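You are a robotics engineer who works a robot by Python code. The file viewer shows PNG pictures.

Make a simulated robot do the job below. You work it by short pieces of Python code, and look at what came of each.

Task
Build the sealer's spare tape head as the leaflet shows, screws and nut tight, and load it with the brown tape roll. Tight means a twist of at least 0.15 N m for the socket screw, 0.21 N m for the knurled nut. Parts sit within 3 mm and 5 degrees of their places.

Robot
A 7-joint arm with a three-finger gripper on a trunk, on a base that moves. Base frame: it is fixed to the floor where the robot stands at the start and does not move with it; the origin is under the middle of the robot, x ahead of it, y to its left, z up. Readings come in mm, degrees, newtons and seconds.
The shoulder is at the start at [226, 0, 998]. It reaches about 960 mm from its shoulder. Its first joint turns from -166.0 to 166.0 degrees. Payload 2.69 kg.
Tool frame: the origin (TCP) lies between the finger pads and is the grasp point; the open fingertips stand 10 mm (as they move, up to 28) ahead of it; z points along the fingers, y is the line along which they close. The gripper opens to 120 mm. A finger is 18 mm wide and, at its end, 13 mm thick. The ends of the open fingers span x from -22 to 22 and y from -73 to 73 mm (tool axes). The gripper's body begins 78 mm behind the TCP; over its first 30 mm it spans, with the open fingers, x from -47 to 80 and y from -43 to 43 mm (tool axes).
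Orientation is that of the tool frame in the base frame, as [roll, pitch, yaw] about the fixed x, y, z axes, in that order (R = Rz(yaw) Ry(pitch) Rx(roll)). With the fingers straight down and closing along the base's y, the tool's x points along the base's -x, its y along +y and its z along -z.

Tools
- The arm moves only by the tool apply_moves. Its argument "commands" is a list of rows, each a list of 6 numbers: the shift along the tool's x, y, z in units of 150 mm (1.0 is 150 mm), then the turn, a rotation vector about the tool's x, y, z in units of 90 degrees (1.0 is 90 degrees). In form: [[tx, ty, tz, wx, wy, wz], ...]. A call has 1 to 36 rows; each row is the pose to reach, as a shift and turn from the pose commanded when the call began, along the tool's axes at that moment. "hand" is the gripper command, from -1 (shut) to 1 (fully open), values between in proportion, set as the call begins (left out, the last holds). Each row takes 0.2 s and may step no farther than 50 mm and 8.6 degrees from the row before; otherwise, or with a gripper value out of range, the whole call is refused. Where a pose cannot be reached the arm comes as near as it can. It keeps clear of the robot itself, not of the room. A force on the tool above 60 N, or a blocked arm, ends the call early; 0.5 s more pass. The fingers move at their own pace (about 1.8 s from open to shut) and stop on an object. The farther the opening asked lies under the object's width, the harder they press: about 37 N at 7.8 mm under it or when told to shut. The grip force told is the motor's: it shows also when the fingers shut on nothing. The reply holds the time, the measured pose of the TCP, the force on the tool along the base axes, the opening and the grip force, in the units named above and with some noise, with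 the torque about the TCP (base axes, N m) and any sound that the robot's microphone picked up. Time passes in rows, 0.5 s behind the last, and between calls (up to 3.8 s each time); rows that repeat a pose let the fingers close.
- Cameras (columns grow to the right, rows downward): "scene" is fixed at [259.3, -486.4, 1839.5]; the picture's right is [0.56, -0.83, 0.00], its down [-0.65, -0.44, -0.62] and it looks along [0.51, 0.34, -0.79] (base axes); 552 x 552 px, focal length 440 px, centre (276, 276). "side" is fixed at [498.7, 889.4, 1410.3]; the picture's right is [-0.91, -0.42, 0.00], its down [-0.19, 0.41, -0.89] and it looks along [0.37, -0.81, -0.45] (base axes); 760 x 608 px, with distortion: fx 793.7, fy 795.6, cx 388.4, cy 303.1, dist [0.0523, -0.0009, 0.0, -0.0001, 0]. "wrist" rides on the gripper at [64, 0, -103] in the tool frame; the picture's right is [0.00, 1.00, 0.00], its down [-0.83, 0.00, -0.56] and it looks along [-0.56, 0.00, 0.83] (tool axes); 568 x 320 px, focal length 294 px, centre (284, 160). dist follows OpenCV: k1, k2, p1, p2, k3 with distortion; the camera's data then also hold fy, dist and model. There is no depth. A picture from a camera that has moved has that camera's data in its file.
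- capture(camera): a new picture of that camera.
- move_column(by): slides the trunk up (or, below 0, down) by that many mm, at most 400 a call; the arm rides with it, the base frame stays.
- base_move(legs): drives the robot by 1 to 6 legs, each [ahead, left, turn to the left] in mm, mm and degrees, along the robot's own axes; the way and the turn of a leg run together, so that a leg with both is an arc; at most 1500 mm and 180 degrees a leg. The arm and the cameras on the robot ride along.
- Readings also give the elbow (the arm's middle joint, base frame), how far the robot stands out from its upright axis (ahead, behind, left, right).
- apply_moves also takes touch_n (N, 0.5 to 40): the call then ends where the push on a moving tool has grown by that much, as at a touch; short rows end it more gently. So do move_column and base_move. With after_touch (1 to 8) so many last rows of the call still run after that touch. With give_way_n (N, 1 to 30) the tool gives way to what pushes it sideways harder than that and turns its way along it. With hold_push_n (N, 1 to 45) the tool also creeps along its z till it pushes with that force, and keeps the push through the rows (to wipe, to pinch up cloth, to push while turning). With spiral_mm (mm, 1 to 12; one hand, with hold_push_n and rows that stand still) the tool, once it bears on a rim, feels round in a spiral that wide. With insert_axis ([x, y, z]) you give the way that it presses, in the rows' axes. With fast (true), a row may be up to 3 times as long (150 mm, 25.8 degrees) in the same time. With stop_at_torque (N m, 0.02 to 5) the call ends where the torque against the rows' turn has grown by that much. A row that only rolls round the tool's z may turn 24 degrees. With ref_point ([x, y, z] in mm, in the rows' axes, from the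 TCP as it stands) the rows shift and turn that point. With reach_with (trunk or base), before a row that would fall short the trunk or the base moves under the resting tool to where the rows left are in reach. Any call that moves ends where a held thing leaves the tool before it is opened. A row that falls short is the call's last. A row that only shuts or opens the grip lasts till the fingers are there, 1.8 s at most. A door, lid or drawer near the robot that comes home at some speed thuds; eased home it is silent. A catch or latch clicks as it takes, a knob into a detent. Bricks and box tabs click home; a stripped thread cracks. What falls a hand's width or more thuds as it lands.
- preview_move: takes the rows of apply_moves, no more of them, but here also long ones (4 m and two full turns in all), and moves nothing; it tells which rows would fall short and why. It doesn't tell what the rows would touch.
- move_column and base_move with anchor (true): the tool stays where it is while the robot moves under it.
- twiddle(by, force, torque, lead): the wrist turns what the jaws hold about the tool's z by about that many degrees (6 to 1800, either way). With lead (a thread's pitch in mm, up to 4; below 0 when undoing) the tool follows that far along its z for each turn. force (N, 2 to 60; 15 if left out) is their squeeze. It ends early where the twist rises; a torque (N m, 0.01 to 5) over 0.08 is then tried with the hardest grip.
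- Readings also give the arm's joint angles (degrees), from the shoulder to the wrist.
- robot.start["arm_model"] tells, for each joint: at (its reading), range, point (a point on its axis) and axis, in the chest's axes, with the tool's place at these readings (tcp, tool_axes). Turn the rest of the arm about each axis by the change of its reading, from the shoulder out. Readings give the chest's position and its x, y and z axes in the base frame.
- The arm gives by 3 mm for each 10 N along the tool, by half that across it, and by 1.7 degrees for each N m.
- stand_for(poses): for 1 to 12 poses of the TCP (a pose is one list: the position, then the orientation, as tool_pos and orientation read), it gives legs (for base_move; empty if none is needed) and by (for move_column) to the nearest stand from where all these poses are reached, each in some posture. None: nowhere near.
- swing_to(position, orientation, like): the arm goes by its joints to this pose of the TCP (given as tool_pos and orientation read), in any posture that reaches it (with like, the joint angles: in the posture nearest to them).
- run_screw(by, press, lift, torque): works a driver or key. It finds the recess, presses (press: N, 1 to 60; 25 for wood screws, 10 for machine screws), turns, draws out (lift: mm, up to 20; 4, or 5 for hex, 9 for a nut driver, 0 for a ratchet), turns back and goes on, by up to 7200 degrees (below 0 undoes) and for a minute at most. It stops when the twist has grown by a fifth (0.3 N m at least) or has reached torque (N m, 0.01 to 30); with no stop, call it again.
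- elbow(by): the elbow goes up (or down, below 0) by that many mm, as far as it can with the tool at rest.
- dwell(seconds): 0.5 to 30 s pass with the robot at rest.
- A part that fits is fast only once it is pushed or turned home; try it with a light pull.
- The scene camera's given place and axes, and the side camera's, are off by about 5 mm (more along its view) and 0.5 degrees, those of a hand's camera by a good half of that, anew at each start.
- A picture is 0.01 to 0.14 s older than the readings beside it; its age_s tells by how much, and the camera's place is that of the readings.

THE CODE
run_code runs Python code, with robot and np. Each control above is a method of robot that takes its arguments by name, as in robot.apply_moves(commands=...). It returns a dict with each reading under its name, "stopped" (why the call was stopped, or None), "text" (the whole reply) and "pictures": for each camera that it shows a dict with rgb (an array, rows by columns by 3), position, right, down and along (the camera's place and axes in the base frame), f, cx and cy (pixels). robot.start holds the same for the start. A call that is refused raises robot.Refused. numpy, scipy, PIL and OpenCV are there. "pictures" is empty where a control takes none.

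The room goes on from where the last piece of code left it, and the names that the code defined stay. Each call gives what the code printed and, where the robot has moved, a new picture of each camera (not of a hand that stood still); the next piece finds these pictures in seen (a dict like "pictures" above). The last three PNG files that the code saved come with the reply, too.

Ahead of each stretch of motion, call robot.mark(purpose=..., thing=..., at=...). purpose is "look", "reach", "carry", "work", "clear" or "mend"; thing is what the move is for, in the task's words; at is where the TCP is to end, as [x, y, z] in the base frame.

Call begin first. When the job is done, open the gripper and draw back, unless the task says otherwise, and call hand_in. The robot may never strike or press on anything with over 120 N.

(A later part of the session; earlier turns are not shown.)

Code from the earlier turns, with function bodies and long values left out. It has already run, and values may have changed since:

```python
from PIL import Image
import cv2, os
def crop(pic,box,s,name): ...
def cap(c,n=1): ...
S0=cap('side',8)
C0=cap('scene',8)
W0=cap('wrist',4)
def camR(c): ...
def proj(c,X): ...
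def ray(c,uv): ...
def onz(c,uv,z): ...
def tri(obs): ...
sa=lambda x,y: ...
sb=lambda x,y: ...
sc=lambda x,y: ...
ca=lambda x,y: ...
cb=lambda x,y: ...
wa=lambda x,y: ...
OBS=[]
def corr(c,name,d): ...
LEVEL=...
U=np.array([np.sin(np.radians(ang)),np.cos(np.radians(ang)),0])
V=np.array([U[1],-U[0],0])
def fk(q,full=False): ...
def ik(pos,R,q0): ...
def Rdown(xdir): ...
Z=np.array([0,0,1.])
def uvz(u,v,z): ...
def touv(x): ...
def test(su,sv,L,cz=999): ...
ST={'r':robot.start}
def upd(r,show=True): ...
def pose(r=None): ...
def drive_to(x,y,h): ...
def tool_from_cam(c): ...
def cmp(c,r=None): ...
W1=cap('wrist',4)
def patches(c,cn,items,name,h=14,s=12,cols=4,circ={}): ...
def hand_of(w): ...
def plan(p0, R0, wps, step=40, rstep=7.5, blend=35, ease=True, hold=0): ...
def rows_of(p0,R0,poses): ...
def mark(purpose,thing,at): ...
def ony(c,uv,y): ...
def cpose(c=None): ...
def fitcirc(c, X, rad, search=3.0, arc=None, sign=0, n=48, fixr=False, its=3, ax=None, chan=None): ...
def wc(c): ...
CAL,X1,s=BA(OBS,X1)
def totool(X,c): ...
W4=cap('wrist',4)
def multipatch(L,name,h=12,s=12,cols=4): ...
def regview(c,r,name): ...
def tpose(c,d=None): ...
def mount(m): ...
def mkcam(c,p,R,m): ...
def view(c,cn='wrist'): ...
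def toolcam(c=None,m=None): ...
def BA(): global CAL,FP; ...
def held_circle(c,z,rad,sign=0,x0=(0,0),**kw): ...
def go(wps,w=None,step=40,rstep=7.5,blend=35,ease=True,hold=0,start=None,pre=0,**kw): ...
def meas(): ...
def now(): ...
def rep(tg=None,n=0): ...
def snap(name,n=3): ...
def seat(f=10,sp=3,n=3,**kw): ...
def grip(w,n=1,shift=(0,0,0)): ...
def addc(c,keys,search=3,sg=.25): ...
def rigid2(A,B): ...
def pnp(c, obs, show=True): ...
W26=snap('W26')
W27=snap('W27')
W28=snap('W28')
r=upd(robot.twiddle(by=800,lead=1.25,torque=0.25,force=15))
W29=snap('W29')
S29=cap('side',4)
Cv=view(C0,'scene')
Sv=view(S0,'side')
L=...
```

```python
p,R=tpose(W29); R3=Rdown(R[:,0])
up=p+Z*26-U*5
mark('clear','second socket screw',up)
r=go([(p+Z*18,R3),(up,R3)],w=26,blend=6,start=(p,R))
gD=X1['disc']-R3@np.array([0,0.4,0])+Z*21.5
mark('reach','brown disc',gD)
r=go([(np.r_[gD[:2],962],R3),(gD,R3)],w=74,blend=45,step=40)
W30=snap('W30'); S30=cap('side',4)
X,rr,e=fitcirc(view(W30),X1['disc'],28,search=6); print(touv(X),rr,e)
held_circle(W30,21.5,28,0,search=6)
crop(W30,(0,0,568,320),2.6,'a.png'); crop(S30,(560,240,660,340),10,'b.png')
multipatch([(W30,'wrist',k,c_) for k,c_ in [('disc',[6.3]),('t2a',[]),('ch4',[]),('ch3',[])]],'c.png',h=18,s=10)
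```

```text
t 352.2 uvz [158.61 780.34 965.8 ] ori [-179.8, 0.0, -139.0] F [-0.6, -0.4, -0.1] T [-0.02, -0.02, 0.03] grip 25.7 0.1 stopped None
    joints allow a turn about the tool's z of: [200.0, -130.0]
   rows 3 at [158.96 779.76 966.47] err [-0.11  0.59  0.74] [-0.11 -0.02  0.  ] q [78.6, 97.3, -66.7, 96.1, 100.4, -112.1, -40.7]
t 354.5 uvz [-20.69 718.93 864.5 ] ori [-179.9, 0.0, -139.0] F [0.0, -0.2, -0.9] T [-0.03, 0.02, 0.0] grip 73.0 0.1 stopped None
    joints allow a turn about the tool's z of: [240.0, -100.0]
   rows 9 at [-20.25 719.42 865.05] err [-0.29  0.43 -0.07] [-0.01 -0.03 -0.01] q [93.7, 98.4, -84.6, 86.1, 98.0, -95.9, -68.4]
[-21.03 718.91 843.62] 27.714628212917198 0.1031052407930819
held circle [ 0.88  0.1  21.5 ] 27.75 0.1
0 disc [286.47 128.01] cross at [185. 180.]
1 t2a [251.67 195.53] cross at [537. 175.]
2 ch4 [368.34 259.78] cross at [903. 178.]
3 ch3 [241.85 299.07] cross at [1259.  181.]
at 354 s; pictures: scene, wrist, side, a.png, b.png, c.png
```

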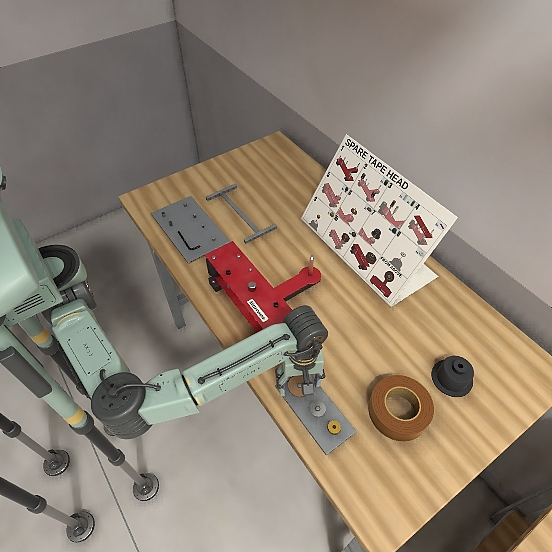

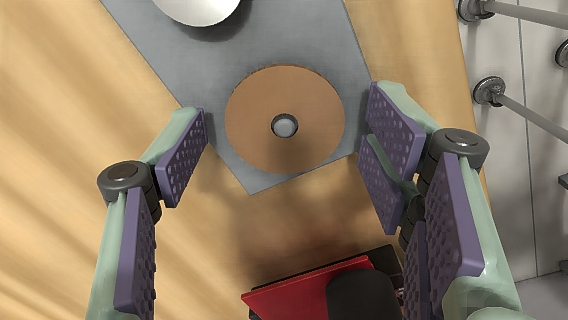

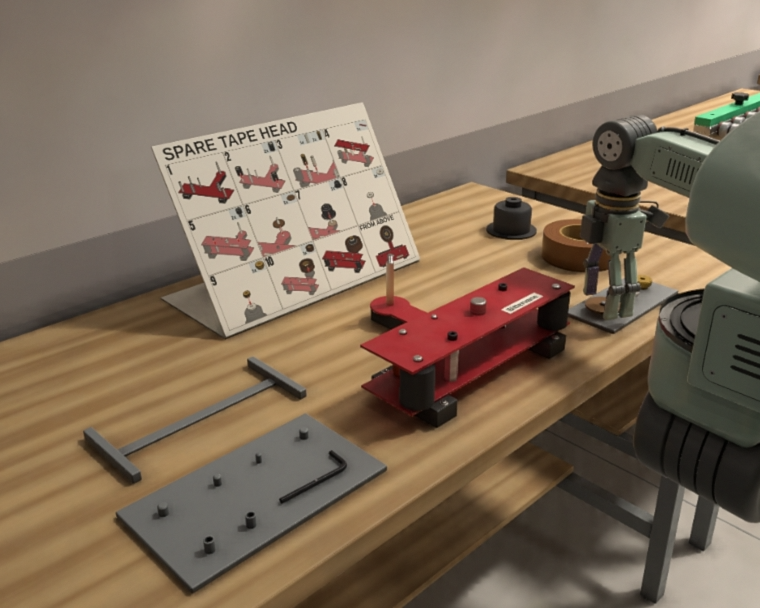

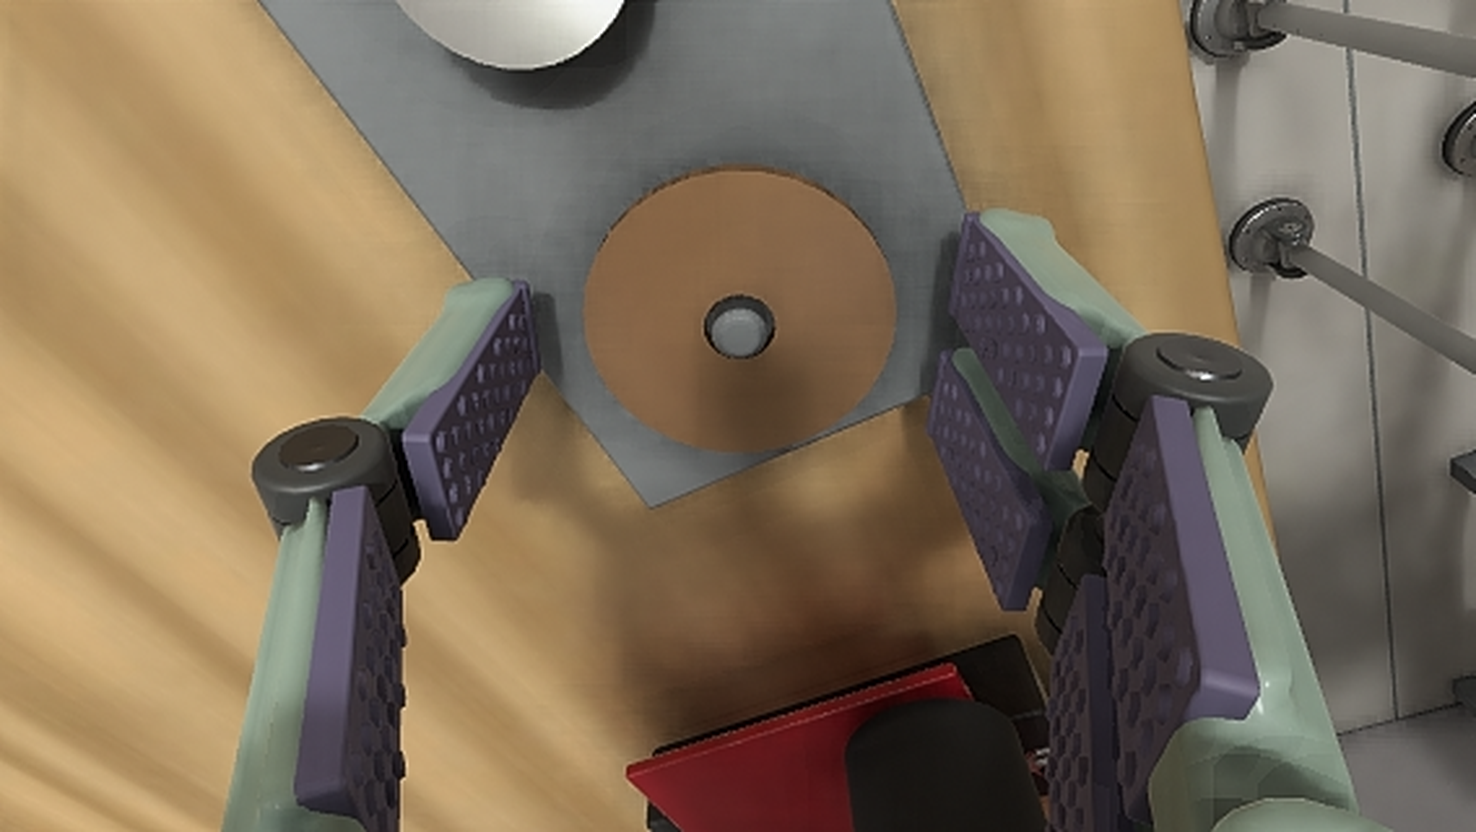

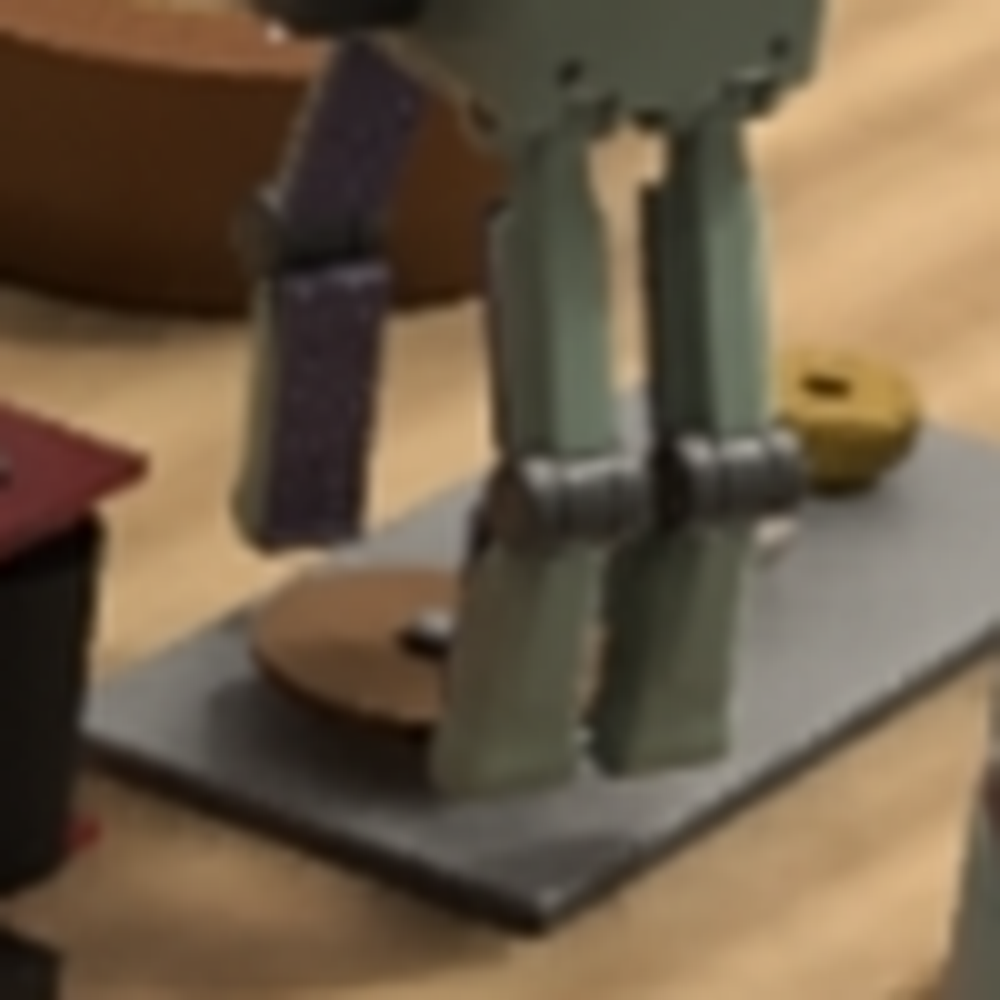

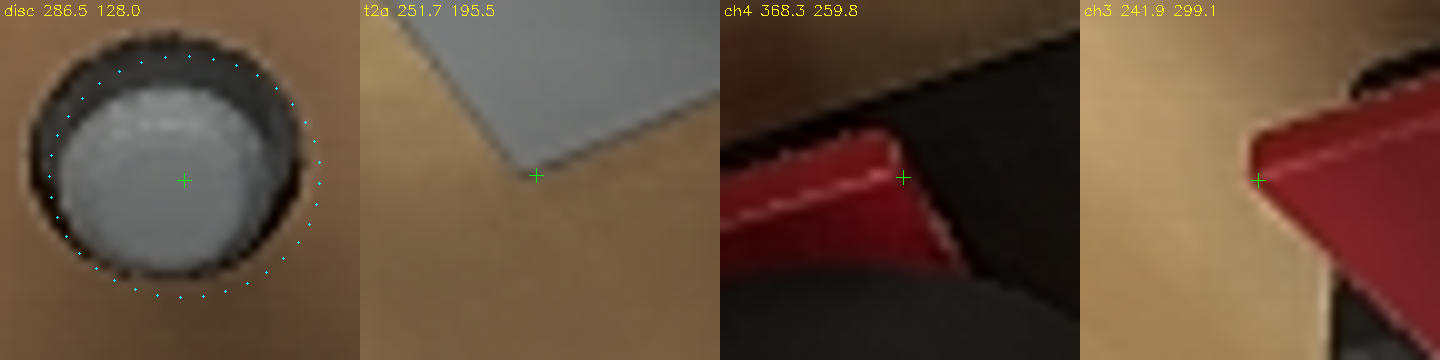

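```python
for k,uv,sg in [('disc',tuple(proj(view(W30),X)),.3),('t2a',(250.7,195.9),.5),('ch4',(367.5,259.2),.5),('ch3',(241.2,299.3),.5)]: OBS.append((k,'wrist',W30,uv,sg))
BA(); p,R=tpose(W30); d=(X1['disc']-p)@R; print(touv(X1['disc']),d, touv(X1['spin']))
ST['cmd']=(p,R)
r=grip(49,n=3,shift=(d[0]*0.8,d[1]-0.3,max(0.5,d[2]-21.3)))
W31=snap('W31'); held_circle(W31,21.3,28,0,search=4)
p,R=now(); SP=X1['spin'].copy()
mark('carry','brown disc',np.r_[SP[:2],878])
tsp=SP-R3@np.array([0,0.3,0])
r=go([(p+Z*25,R),(p+Z*118+V*20,R3),(tsp+Z*46+R3[:,0]*30,R3),(tsp+Z*34,R3)],blend=35)
W32=snap('W32'); S32=cap('side',4)
HD=held_circle(W32,21.3,28,0,search=4); held_circle(W32,21.3,6.3,0,HD[:2],search=2)
crop(W32,(0,0,568,320),2.6,'a.png'); crop(S32,(345,215,445,335),9,'b.png')
```

```text
cost 85.7 n 607 {'side': array([-2.14, -0.7 ,  8.28,  0.14,  0.04,  0.14]), 'scene': array([-1.71, -6.39,  3.42, -0.08, -0.37, -0.26]), 'wrist': array([-0.9 , -1.25,  2.19, -0.07,  0.21, -0.26])} fingers [ 8.83  4.23 21.76  0.26  7.93 23.1 ]
W19 [658.33 712.57 870.23] cam-true [-0.56 -1.05  0.67] read-true [-0.36 -0.66 -1.33] rot [-0.   -0.   -0.01]
W26 [163.59 775.98 966.96] cam-true [ 0.21 -0.65  0.29] read-true [-0.61  0.36 -0.36] rot [ 0.01  0.02 -0.01]
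W27 [163.59 778.33 945.26] cam-true [ 1.21 -1.11  0.71] read-true [-1.19  0.15  0.34] rot [-0.02  0.04 -0.02]
W28 [164.53 777.37 940.71] cam-true [-0.45  0.95 -0.52] read-true [0.63 0.49 0.09] rot [ 0.   -0.01  0.01]
W29 [164.03 779.2  939.75] cam-true [-0.47  0.45  0.62] read-true [ 0.4  -0.43 -0.65] rot [ 0. -0.  0.]
W30 [-19.63 719.18 864.88] cam-true [-0.17  0.73  0.72] read-true [-1.06 -0.25 -0.38] rot [ 0.    0.03 -0.02]
[-20.22 718.74 843.16] [ 0.71  0.11 21.72] [229.39 943.   934.78]
t 355.8 uvz [-20.73 718.83 864.5 ] ori [180.0, -0.1, -139.1] F [0.5, -0.7, 3.2] T [0.0, 0.03, -0.01] grip 54.6 21.2 stopped None
    mean force: [0.24, -0.34, 2.74] | joints allow a turn about the tool's z of: [240.0, -100.0]
   at [-20.27 719.35 865.04] tilt [-0.07 -0.04]
held circle [ 0.8   0.51 21.3 ] 27.67 0.08
t 358.8 uvz [228.86 943.54 970.7 ] ori [180.0, -0.2, -139.1] F [-0.1, 0.4, 0.5] T [0.02, 0.04, 0.02] grip 54.6 21.2 stopped None
    joints allow a turn about the tool's z of: [220.0, -120.0]
   rows 13 at [228.46 943.75 970.37] err [-0.78  0.49  1.59] [ 0.12 -0.16 -0.13] q [51.1, 108.3, -84.5, 63.5, 104.2, -102.9, -46.7]
held circle [ 0.92  0.5  21.3 ] 27.73 0.1
held circle [ 0.83  0.57 21.3 ] 6.39 0.09
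at 359 s; pictures: scene, wrist, side, a.png, b.png
```

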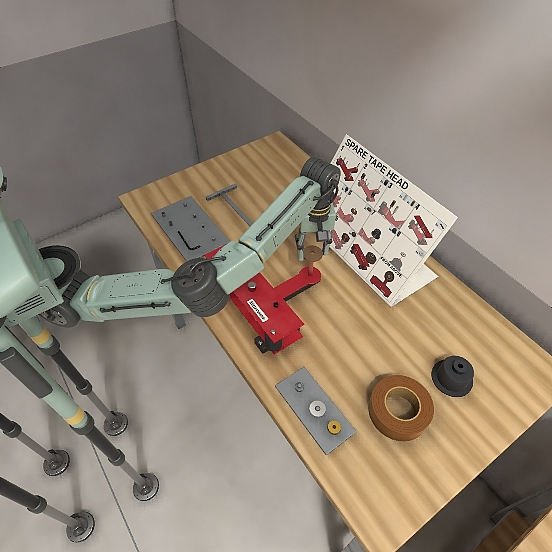

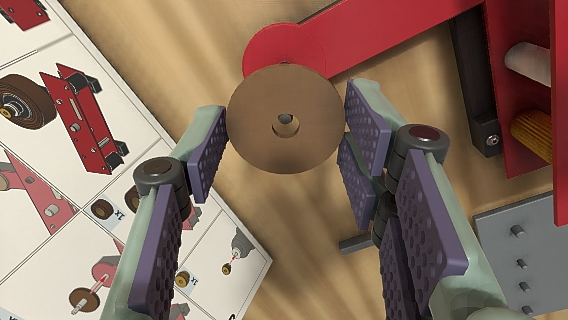

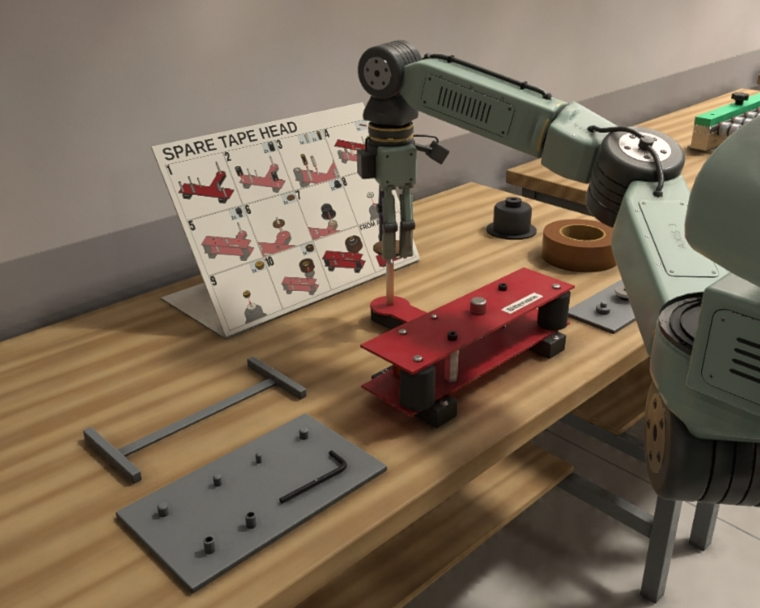

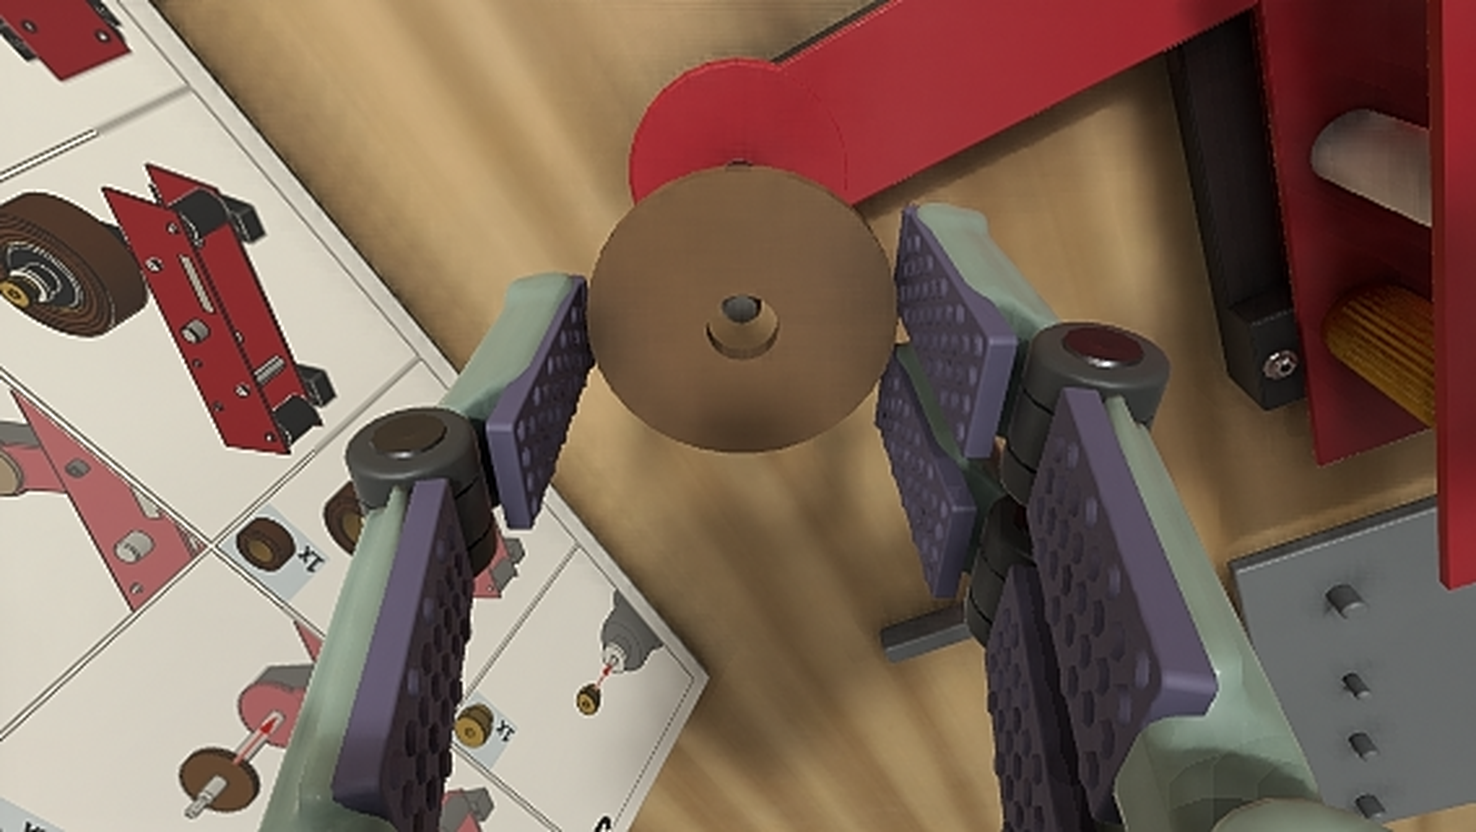

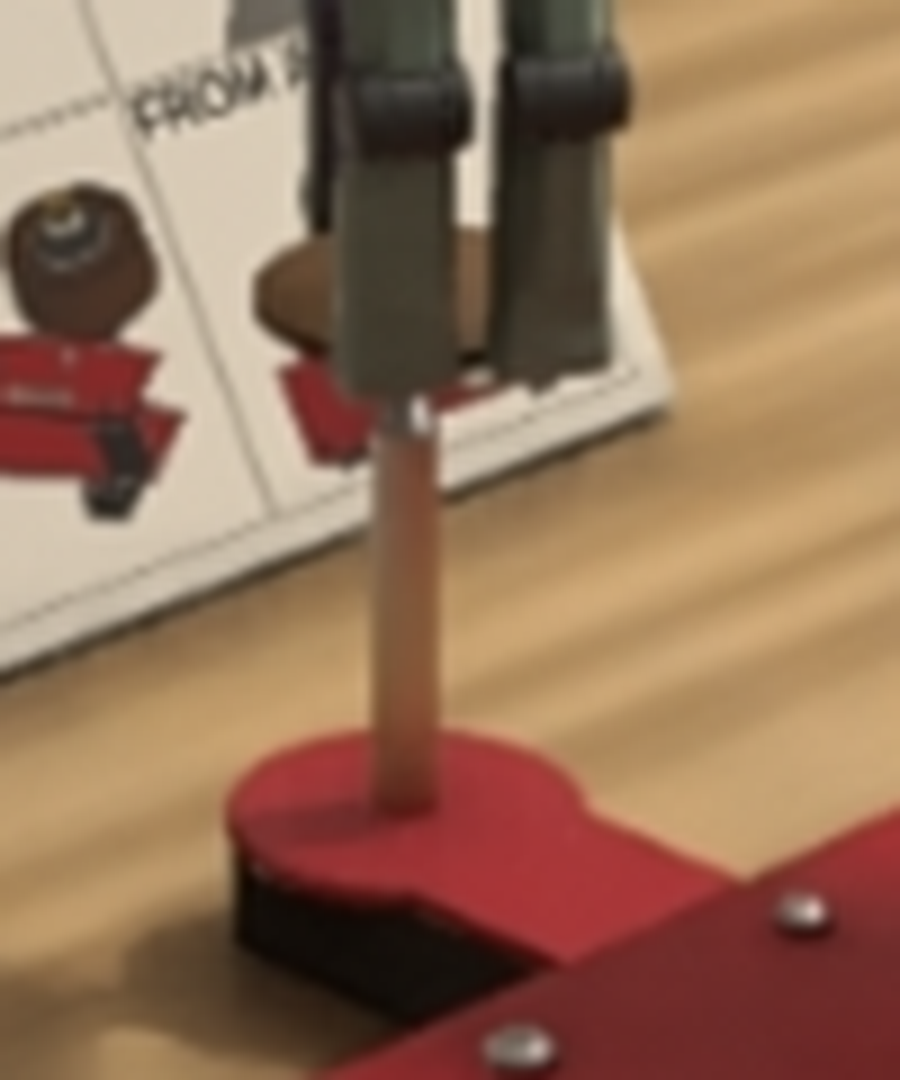

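```python
X1['spb']=np.r_[X1['spin'][:2],850.7]
Xt,rr,e=fitcirc(view(W32),X1['spin']-Z*0.5,3.6,search=3,arc=(-40,100),fixr=True); print(touv(Xt),rr,e,proj(view(W32),Xt))
Xb,rr,e=fitcirc(view(W32),X1['spb'],31.3,search=3,arc=(110,220),fixr=True); print(touv(Xb),rr,e)
multipatch([(W32,'wrist','spin',[3.2,4]),(W32,'wrist',X1['spb'],[5.9])],'a.png',h=20,s=12,cols=2)
p,R=pnp(W32,[(X1['spb'],proj(view(W32),Xb),.4),(X1['spin']-Z*.5,proj(view(W32),Xt),.6)])
HD=held_circle(W32,22.2,6.4,0,(.4,.5),search=2)
print((X1['spin']-p)@R)
```

```text
[230.36 944.12 934.28] 3.6 0.09618171711130016 [285.5  117.93]
[229.62 944.3  850.7 ] 31.3 0.1712737274186494
0 spin [286.57 115.89] cross at [235. 239.]
1  [285.72  67.36] cross at [717. 244.]
pnp [228.06 942.76 969.91] d [-1.07 -0.03 -0.46  0.03  0.02  0.  ] res [ 0.96  0.42 -0.57 -1.02]
held circle [ 0.37  0.58 22.2 ] 6.44 0.08
[-1.4   0.38 35.13]
at 359 s; pictures: a.png
```

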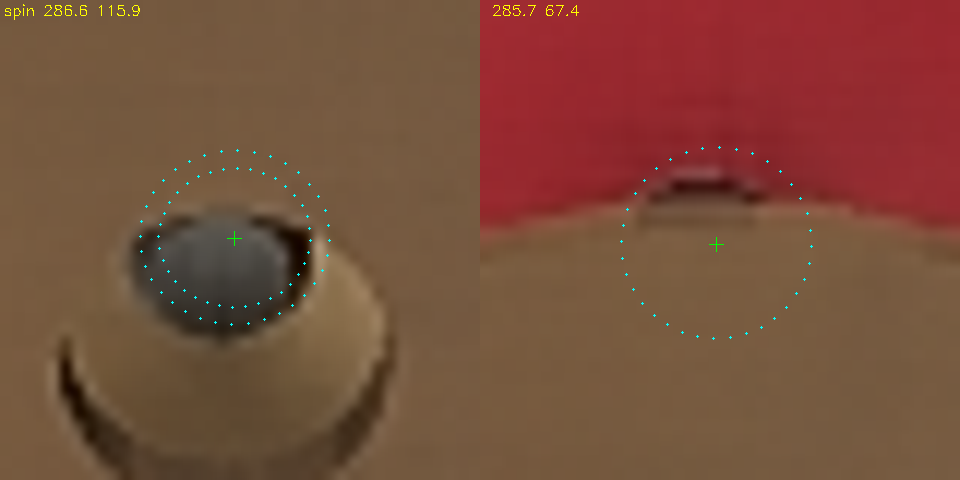

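```python
ST['cmd']=(p,R)
t=X1['spin']-R3@np.array([HD[0],HD[1],0]); t[2]=962
t2=t.copy(); t2[2]=878.3
r=go([(t,R3),(t2,R3)],step=5,ease=False,blend=1,touch_n=7)
W33=snap('W33'); S33=cap('side',4)
held_circle(W33,22.2,28,0,(.4,.5),search=3)
crop(W33,(184,40,384,240),6,'a.png'); crop(S33,(345,235,445,345),9,'b.png')
```

```text
t 363.0 uvz [229.52 945.   878.6 ] ori [-180.0, 0.5, -139.0] F [-1.2, -0.4, 1.0] T [-0.02, 0.02, -0.04] grip 54.6 21.6 stopped None
    joints allow a turn about the tool's z of: [220.0, -120.0]
   rows 19 at [229.47 944.51 878.65] err [0.03 0.82 0.35] [-0.23  0.38  0.05] q [53.9, 101.5, -88.4, 71.3, 100.7, -94.8, -43.6]
held circle [ 0.38  0.53 22.2 ] 27.87 0.09
at 363 s; pictures: scene, wrist, side, a.png, b.png
```

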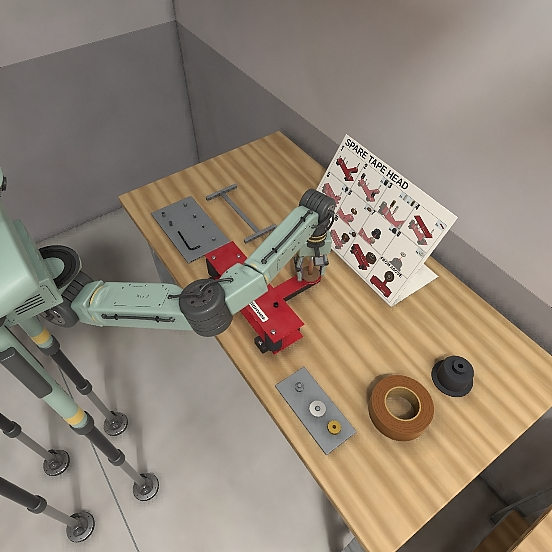

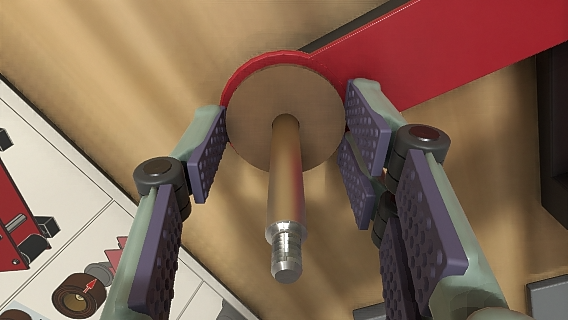

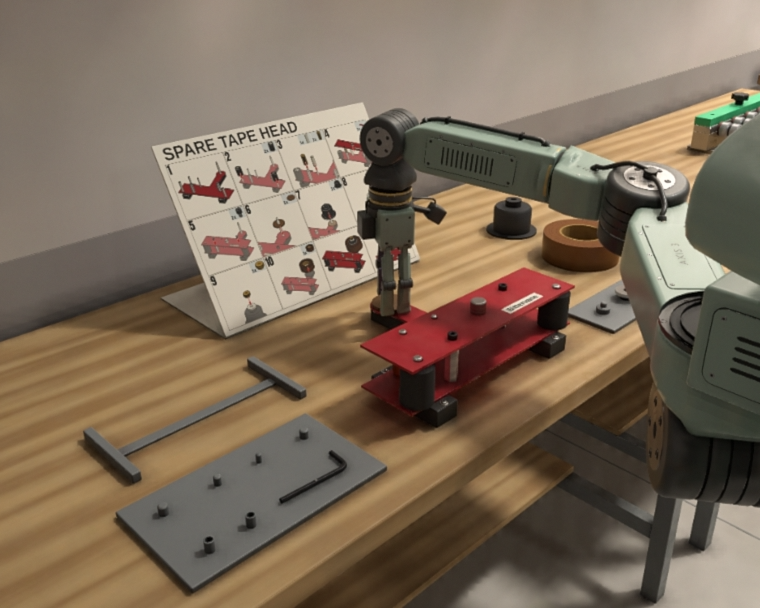

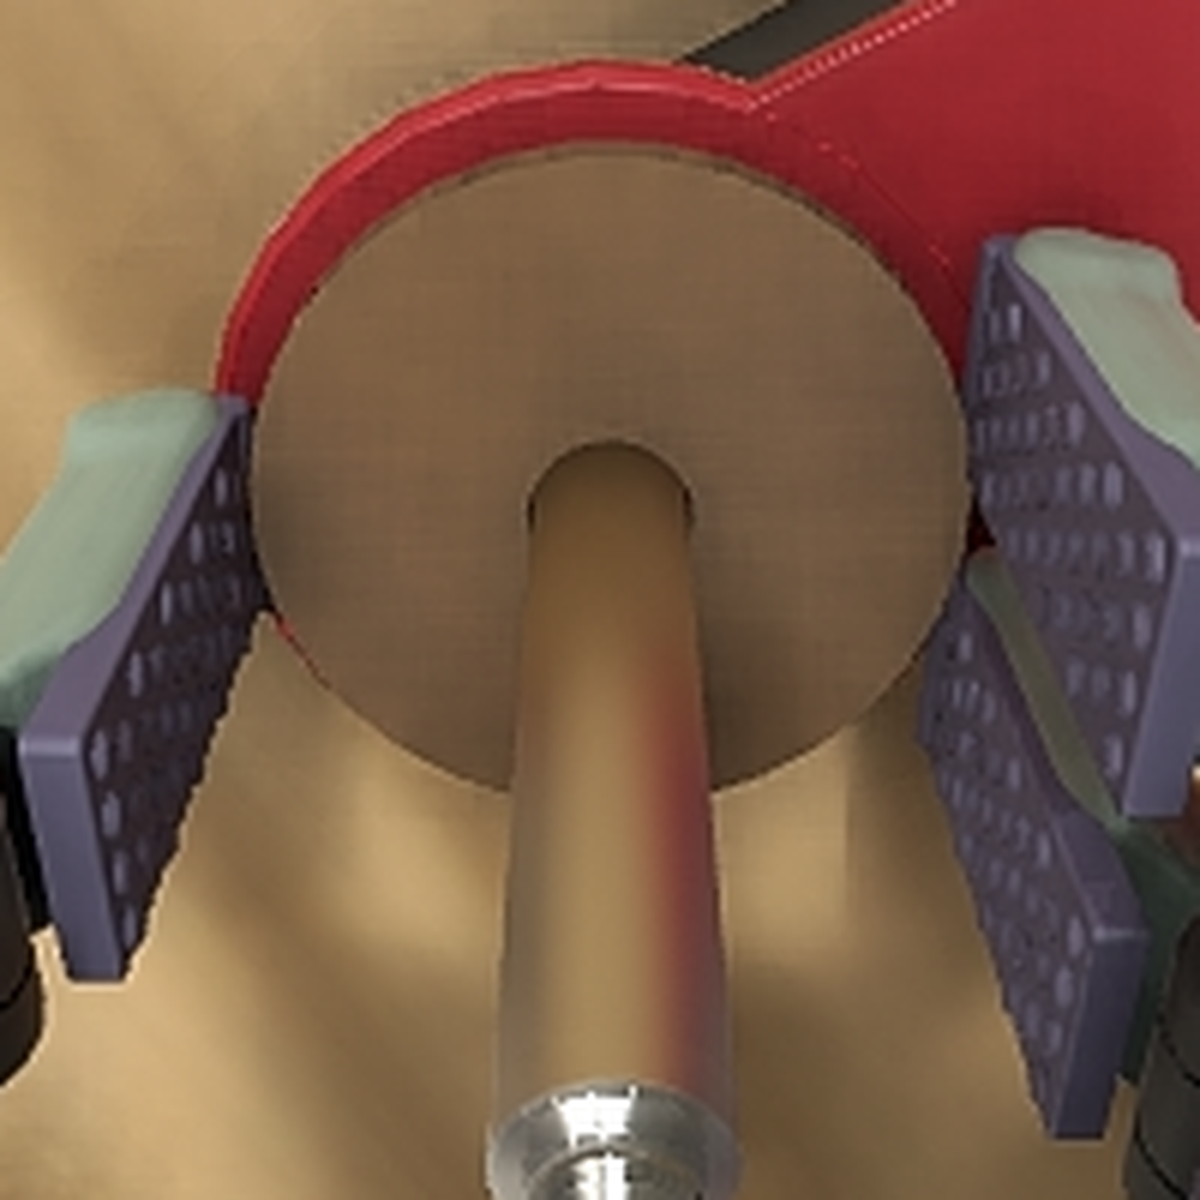

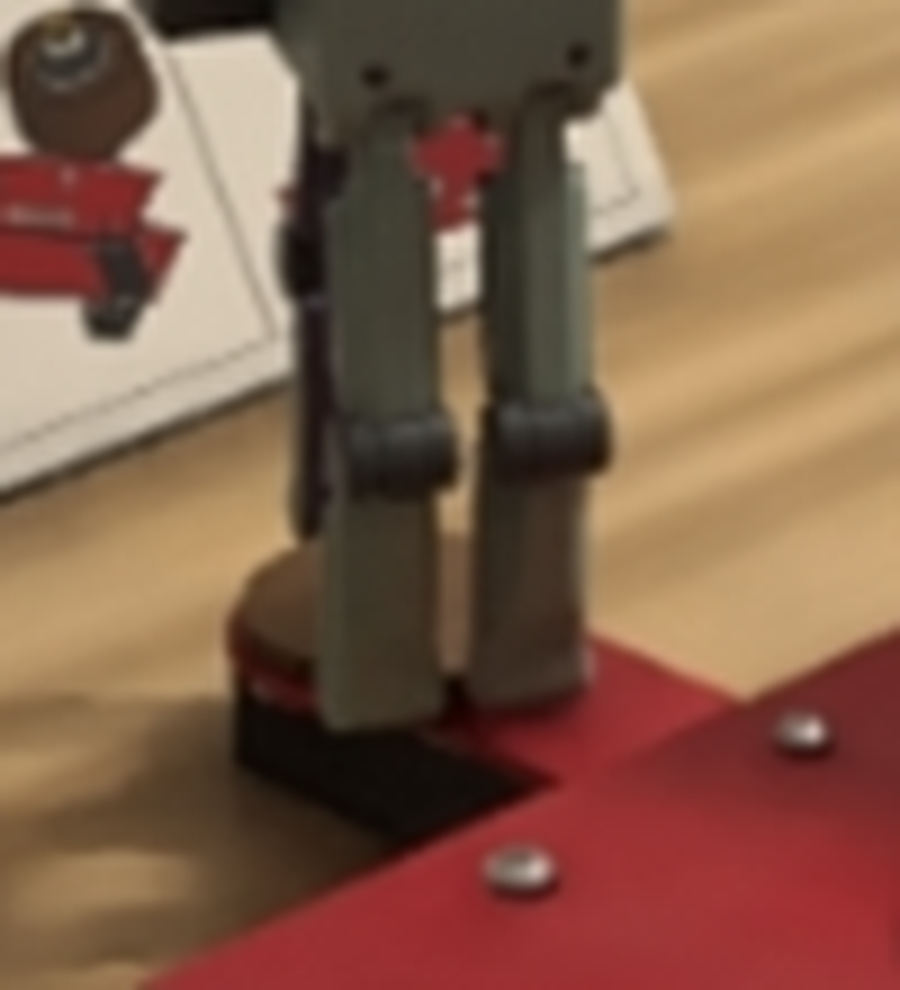

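```python
p,R=now()
up=p+Z*100
mark('clear','brown disc',up)
r=go([(up,R3)],w=96,pre=2)
b=uvz(15,212,0); legs=drive_to(b[0],b[1],ST['r']['robot x, y, heading'][2]); print(legs)
x0,y0,h0=ST['r']['robot x, y, heading']
mark('reach','black hub',up+np.array([b[0]-x0,b[1]-y0,0]))
r=upd(robot.base_move(legs=legs)); ST['cmd']=None; rep(); print(r['robot x, y, heading'])
W34=snap('W34'); S34=cap('side',4); C34=cap('scene',4)
crop(W34,(0,0,568,320),2.6,'a.png'); crop(S34,(345,235,445,345),9,'b.png'); crop(S0,(480,185,545,250),14,'c.png')
```

```text
t 365.6 uvz [230.55 943.21 977.9 ] ori [-180.0, 0.5, -139.0] F [0.1, -0.2, 0.3] T [0.0, 0.01, -0.02] grip 95.6 0.0 stopped None
    joints allow a turn about the tool's z of: [220.0, -120.0]
   rows 7 at [230.37 943.33 977.83] err [ 0.93 -0.36 -0.47] [-0.21  0.42  0.02] q [50.8, 109.4, -84.8, 62.8, 105.6, -102.8, -47.0]
[[79.27541373352548, -399.6231621986474, 0.0]]
t 369.3 uvz [-169.47 1025.03  978.  ] ori [-179.9, 0.5, -138.9] F [-0.1, -0.4, 0.1] T [0.0, 0.06, 0.01] grip 95.6 0.0 stopped None
   at [-170.75 1024.88  978.  ] tilt [0.35 0.3 ]
[199.2, -63.1, -20.5]
at 369 s; pictures: scene, wrist, side, a.png, b.png, c.png
```

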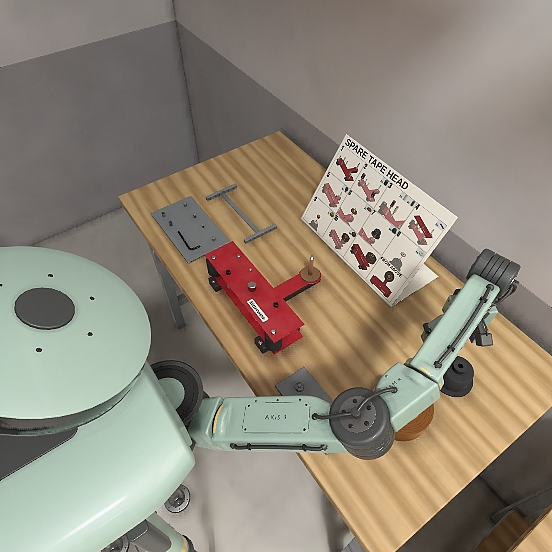

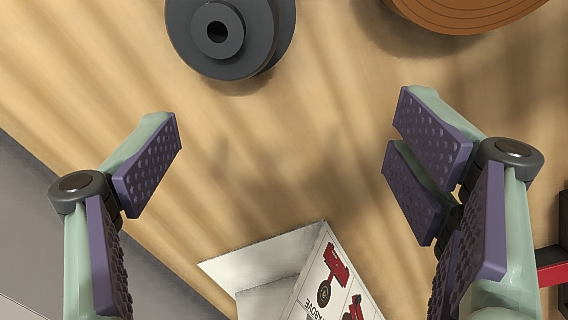

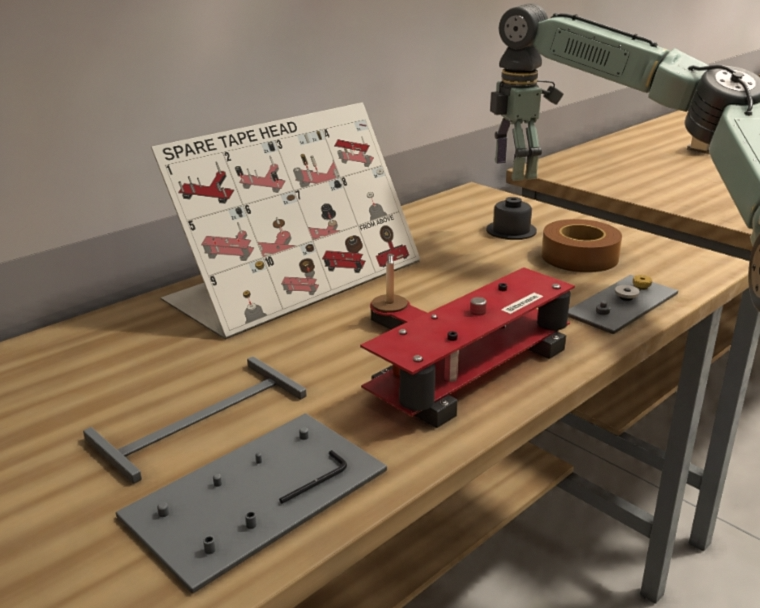

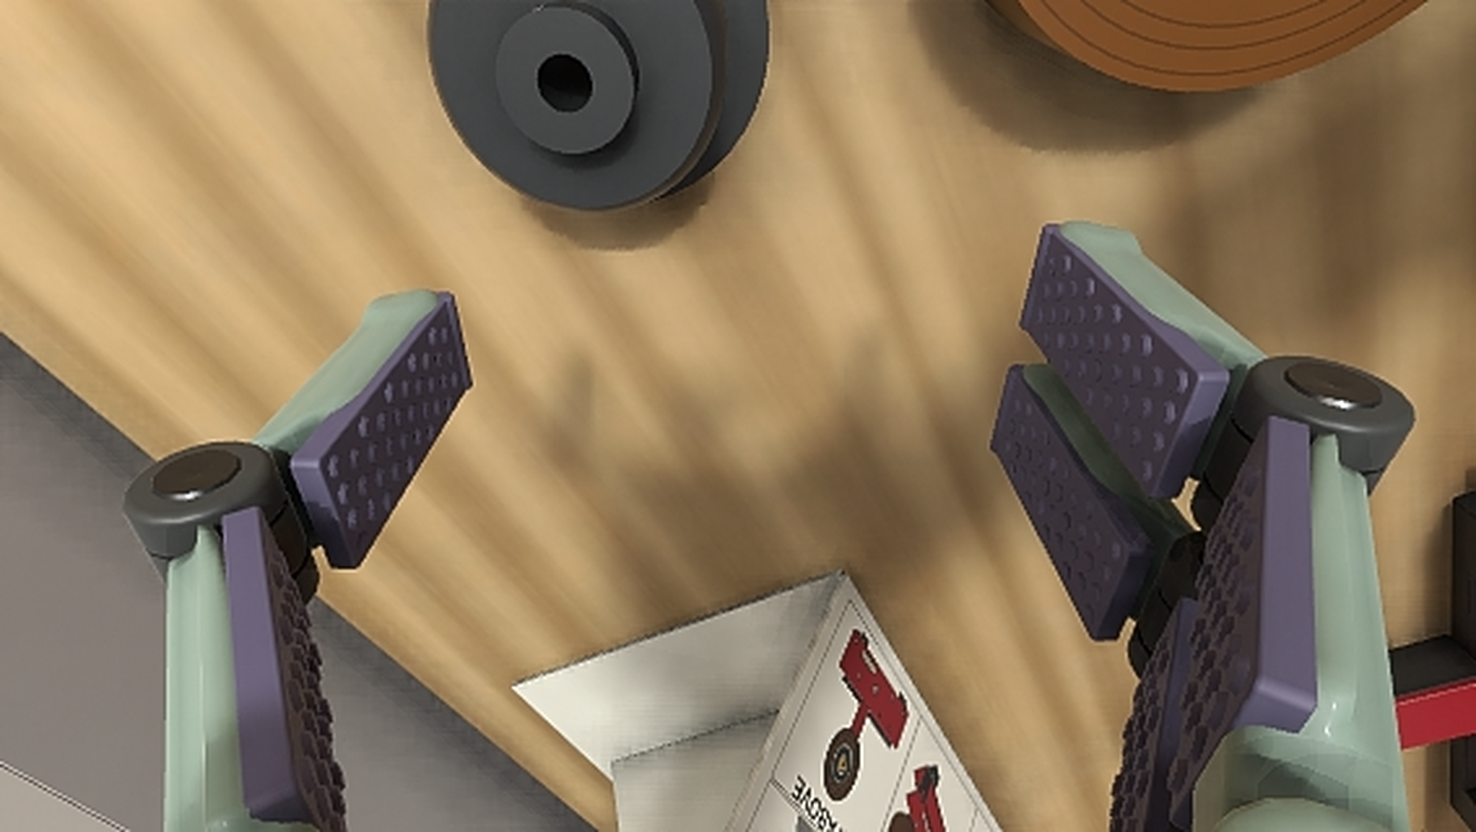

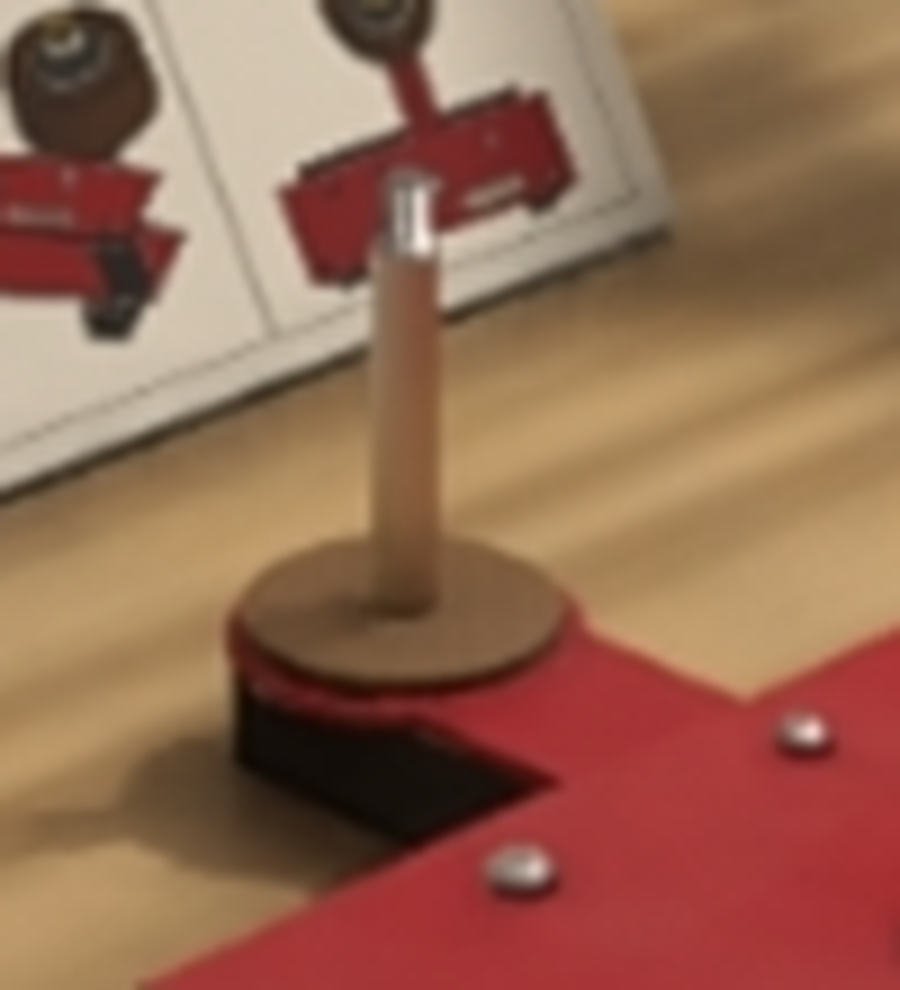

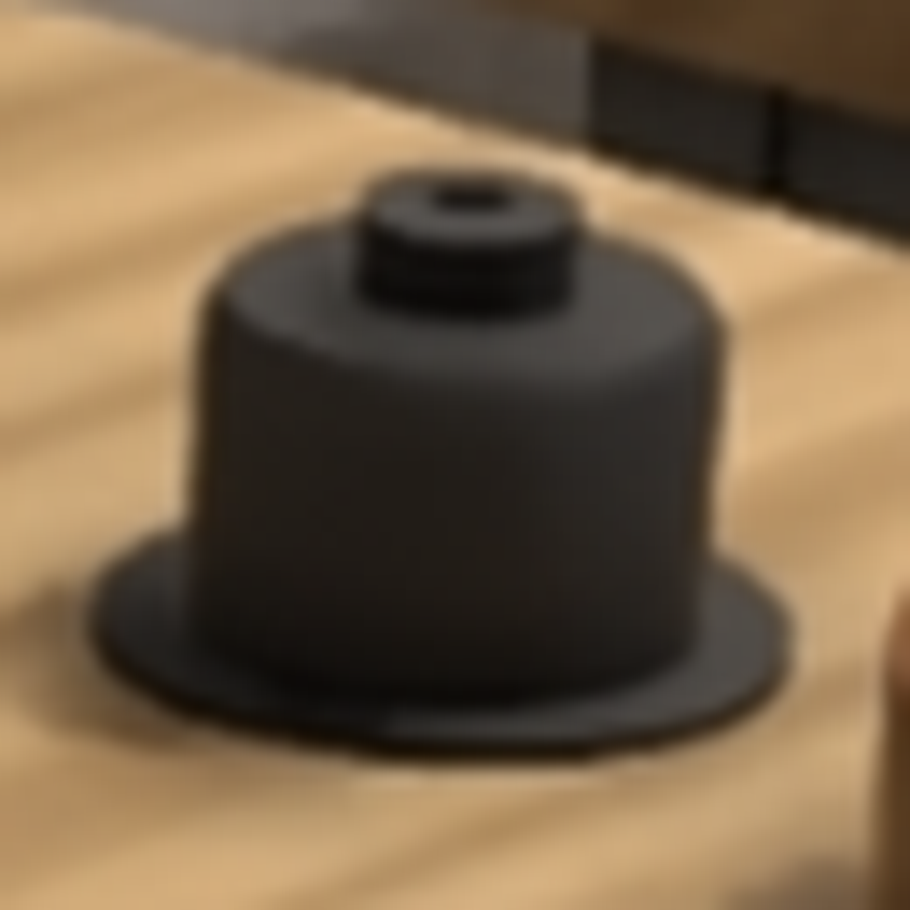

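```python
cv=view(W34)
g0=onz(cv,wa(565,83),888.2)
X,rr,e=fitcirc(cv,g0,6.3,search=3); print('bore',touv(X),rr,e,touv(X-X1['hub'])); OBS.append(('hub','wrist',W34,tuple(proj(cv,X)),.3))
X2,rr,e=fitcirc(cv,X,16,search=3); print('boss',touv(X2),rr,e)
Sv=view(S0,'side')
im=np.array(crop(S0,(480,185,545,250),14,'c.png'))
Xs=onz(Sv,(480+472/14,185+199/14),888.2); print(touv(Xs))
t=np.linspace(0,2*np.pi,60)
for z,rad,col in [(888.2,15.6,(0,255,0)),(877,15.6,(0,255,0)),(877,33,(255,255,0)),(872,36.5,(0,255,255)),(826.5,36.5,(0,255,255)),(826.5,50,(255,0,255)),(823,50,(255,0,0))]:
    for q in (proj(Sv,np.r_[Xs[:2],z]+rad*np.c_[np.cos(t),np.sin(t),0*t])-[480,185])*14: cv2.circle(im,(int(q[0]),int(q[1])),2,col,-1)
Image.fromarray(im).save('c.png')
im=np.array(crop(S0,(535,210,630,280),12,'b.png'))
Xt,rr,e=fitcirc(Sv,X1['tape'],70,search=1.5); print(touv(Xt),rr)
for z,rad,col in [(869.7,70,(0,255,0)),(869.7,38,(0,255,255)),(869.7,41,(255,255,0)),(823,70,(255,0,0))]:
    for q in (proj(Sv,np.r_[Xt[:2],z]+rad*np.c_[np.cos(t),np.sin(t),0*t])-[535,210])*12: cv2.circle(im,(int(q[0]),int(q[1])),2,col,-1)
Image.fromarray(im).save('b.png')
```

```text
bore [-214.56 1047.83  888.2 ] 6.3081027382036545 0.093510938844265 [-0.58  0.41  0.22]
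boss [-214.54 1047.77  888.2 ] 15.858495947177813 0.036494730119865655
[-213.67 1046.79  888.2 ]
[-198.06  877.21  869.55] 69.69907678105271
at 369 s; pictures: c.png, b.png
```

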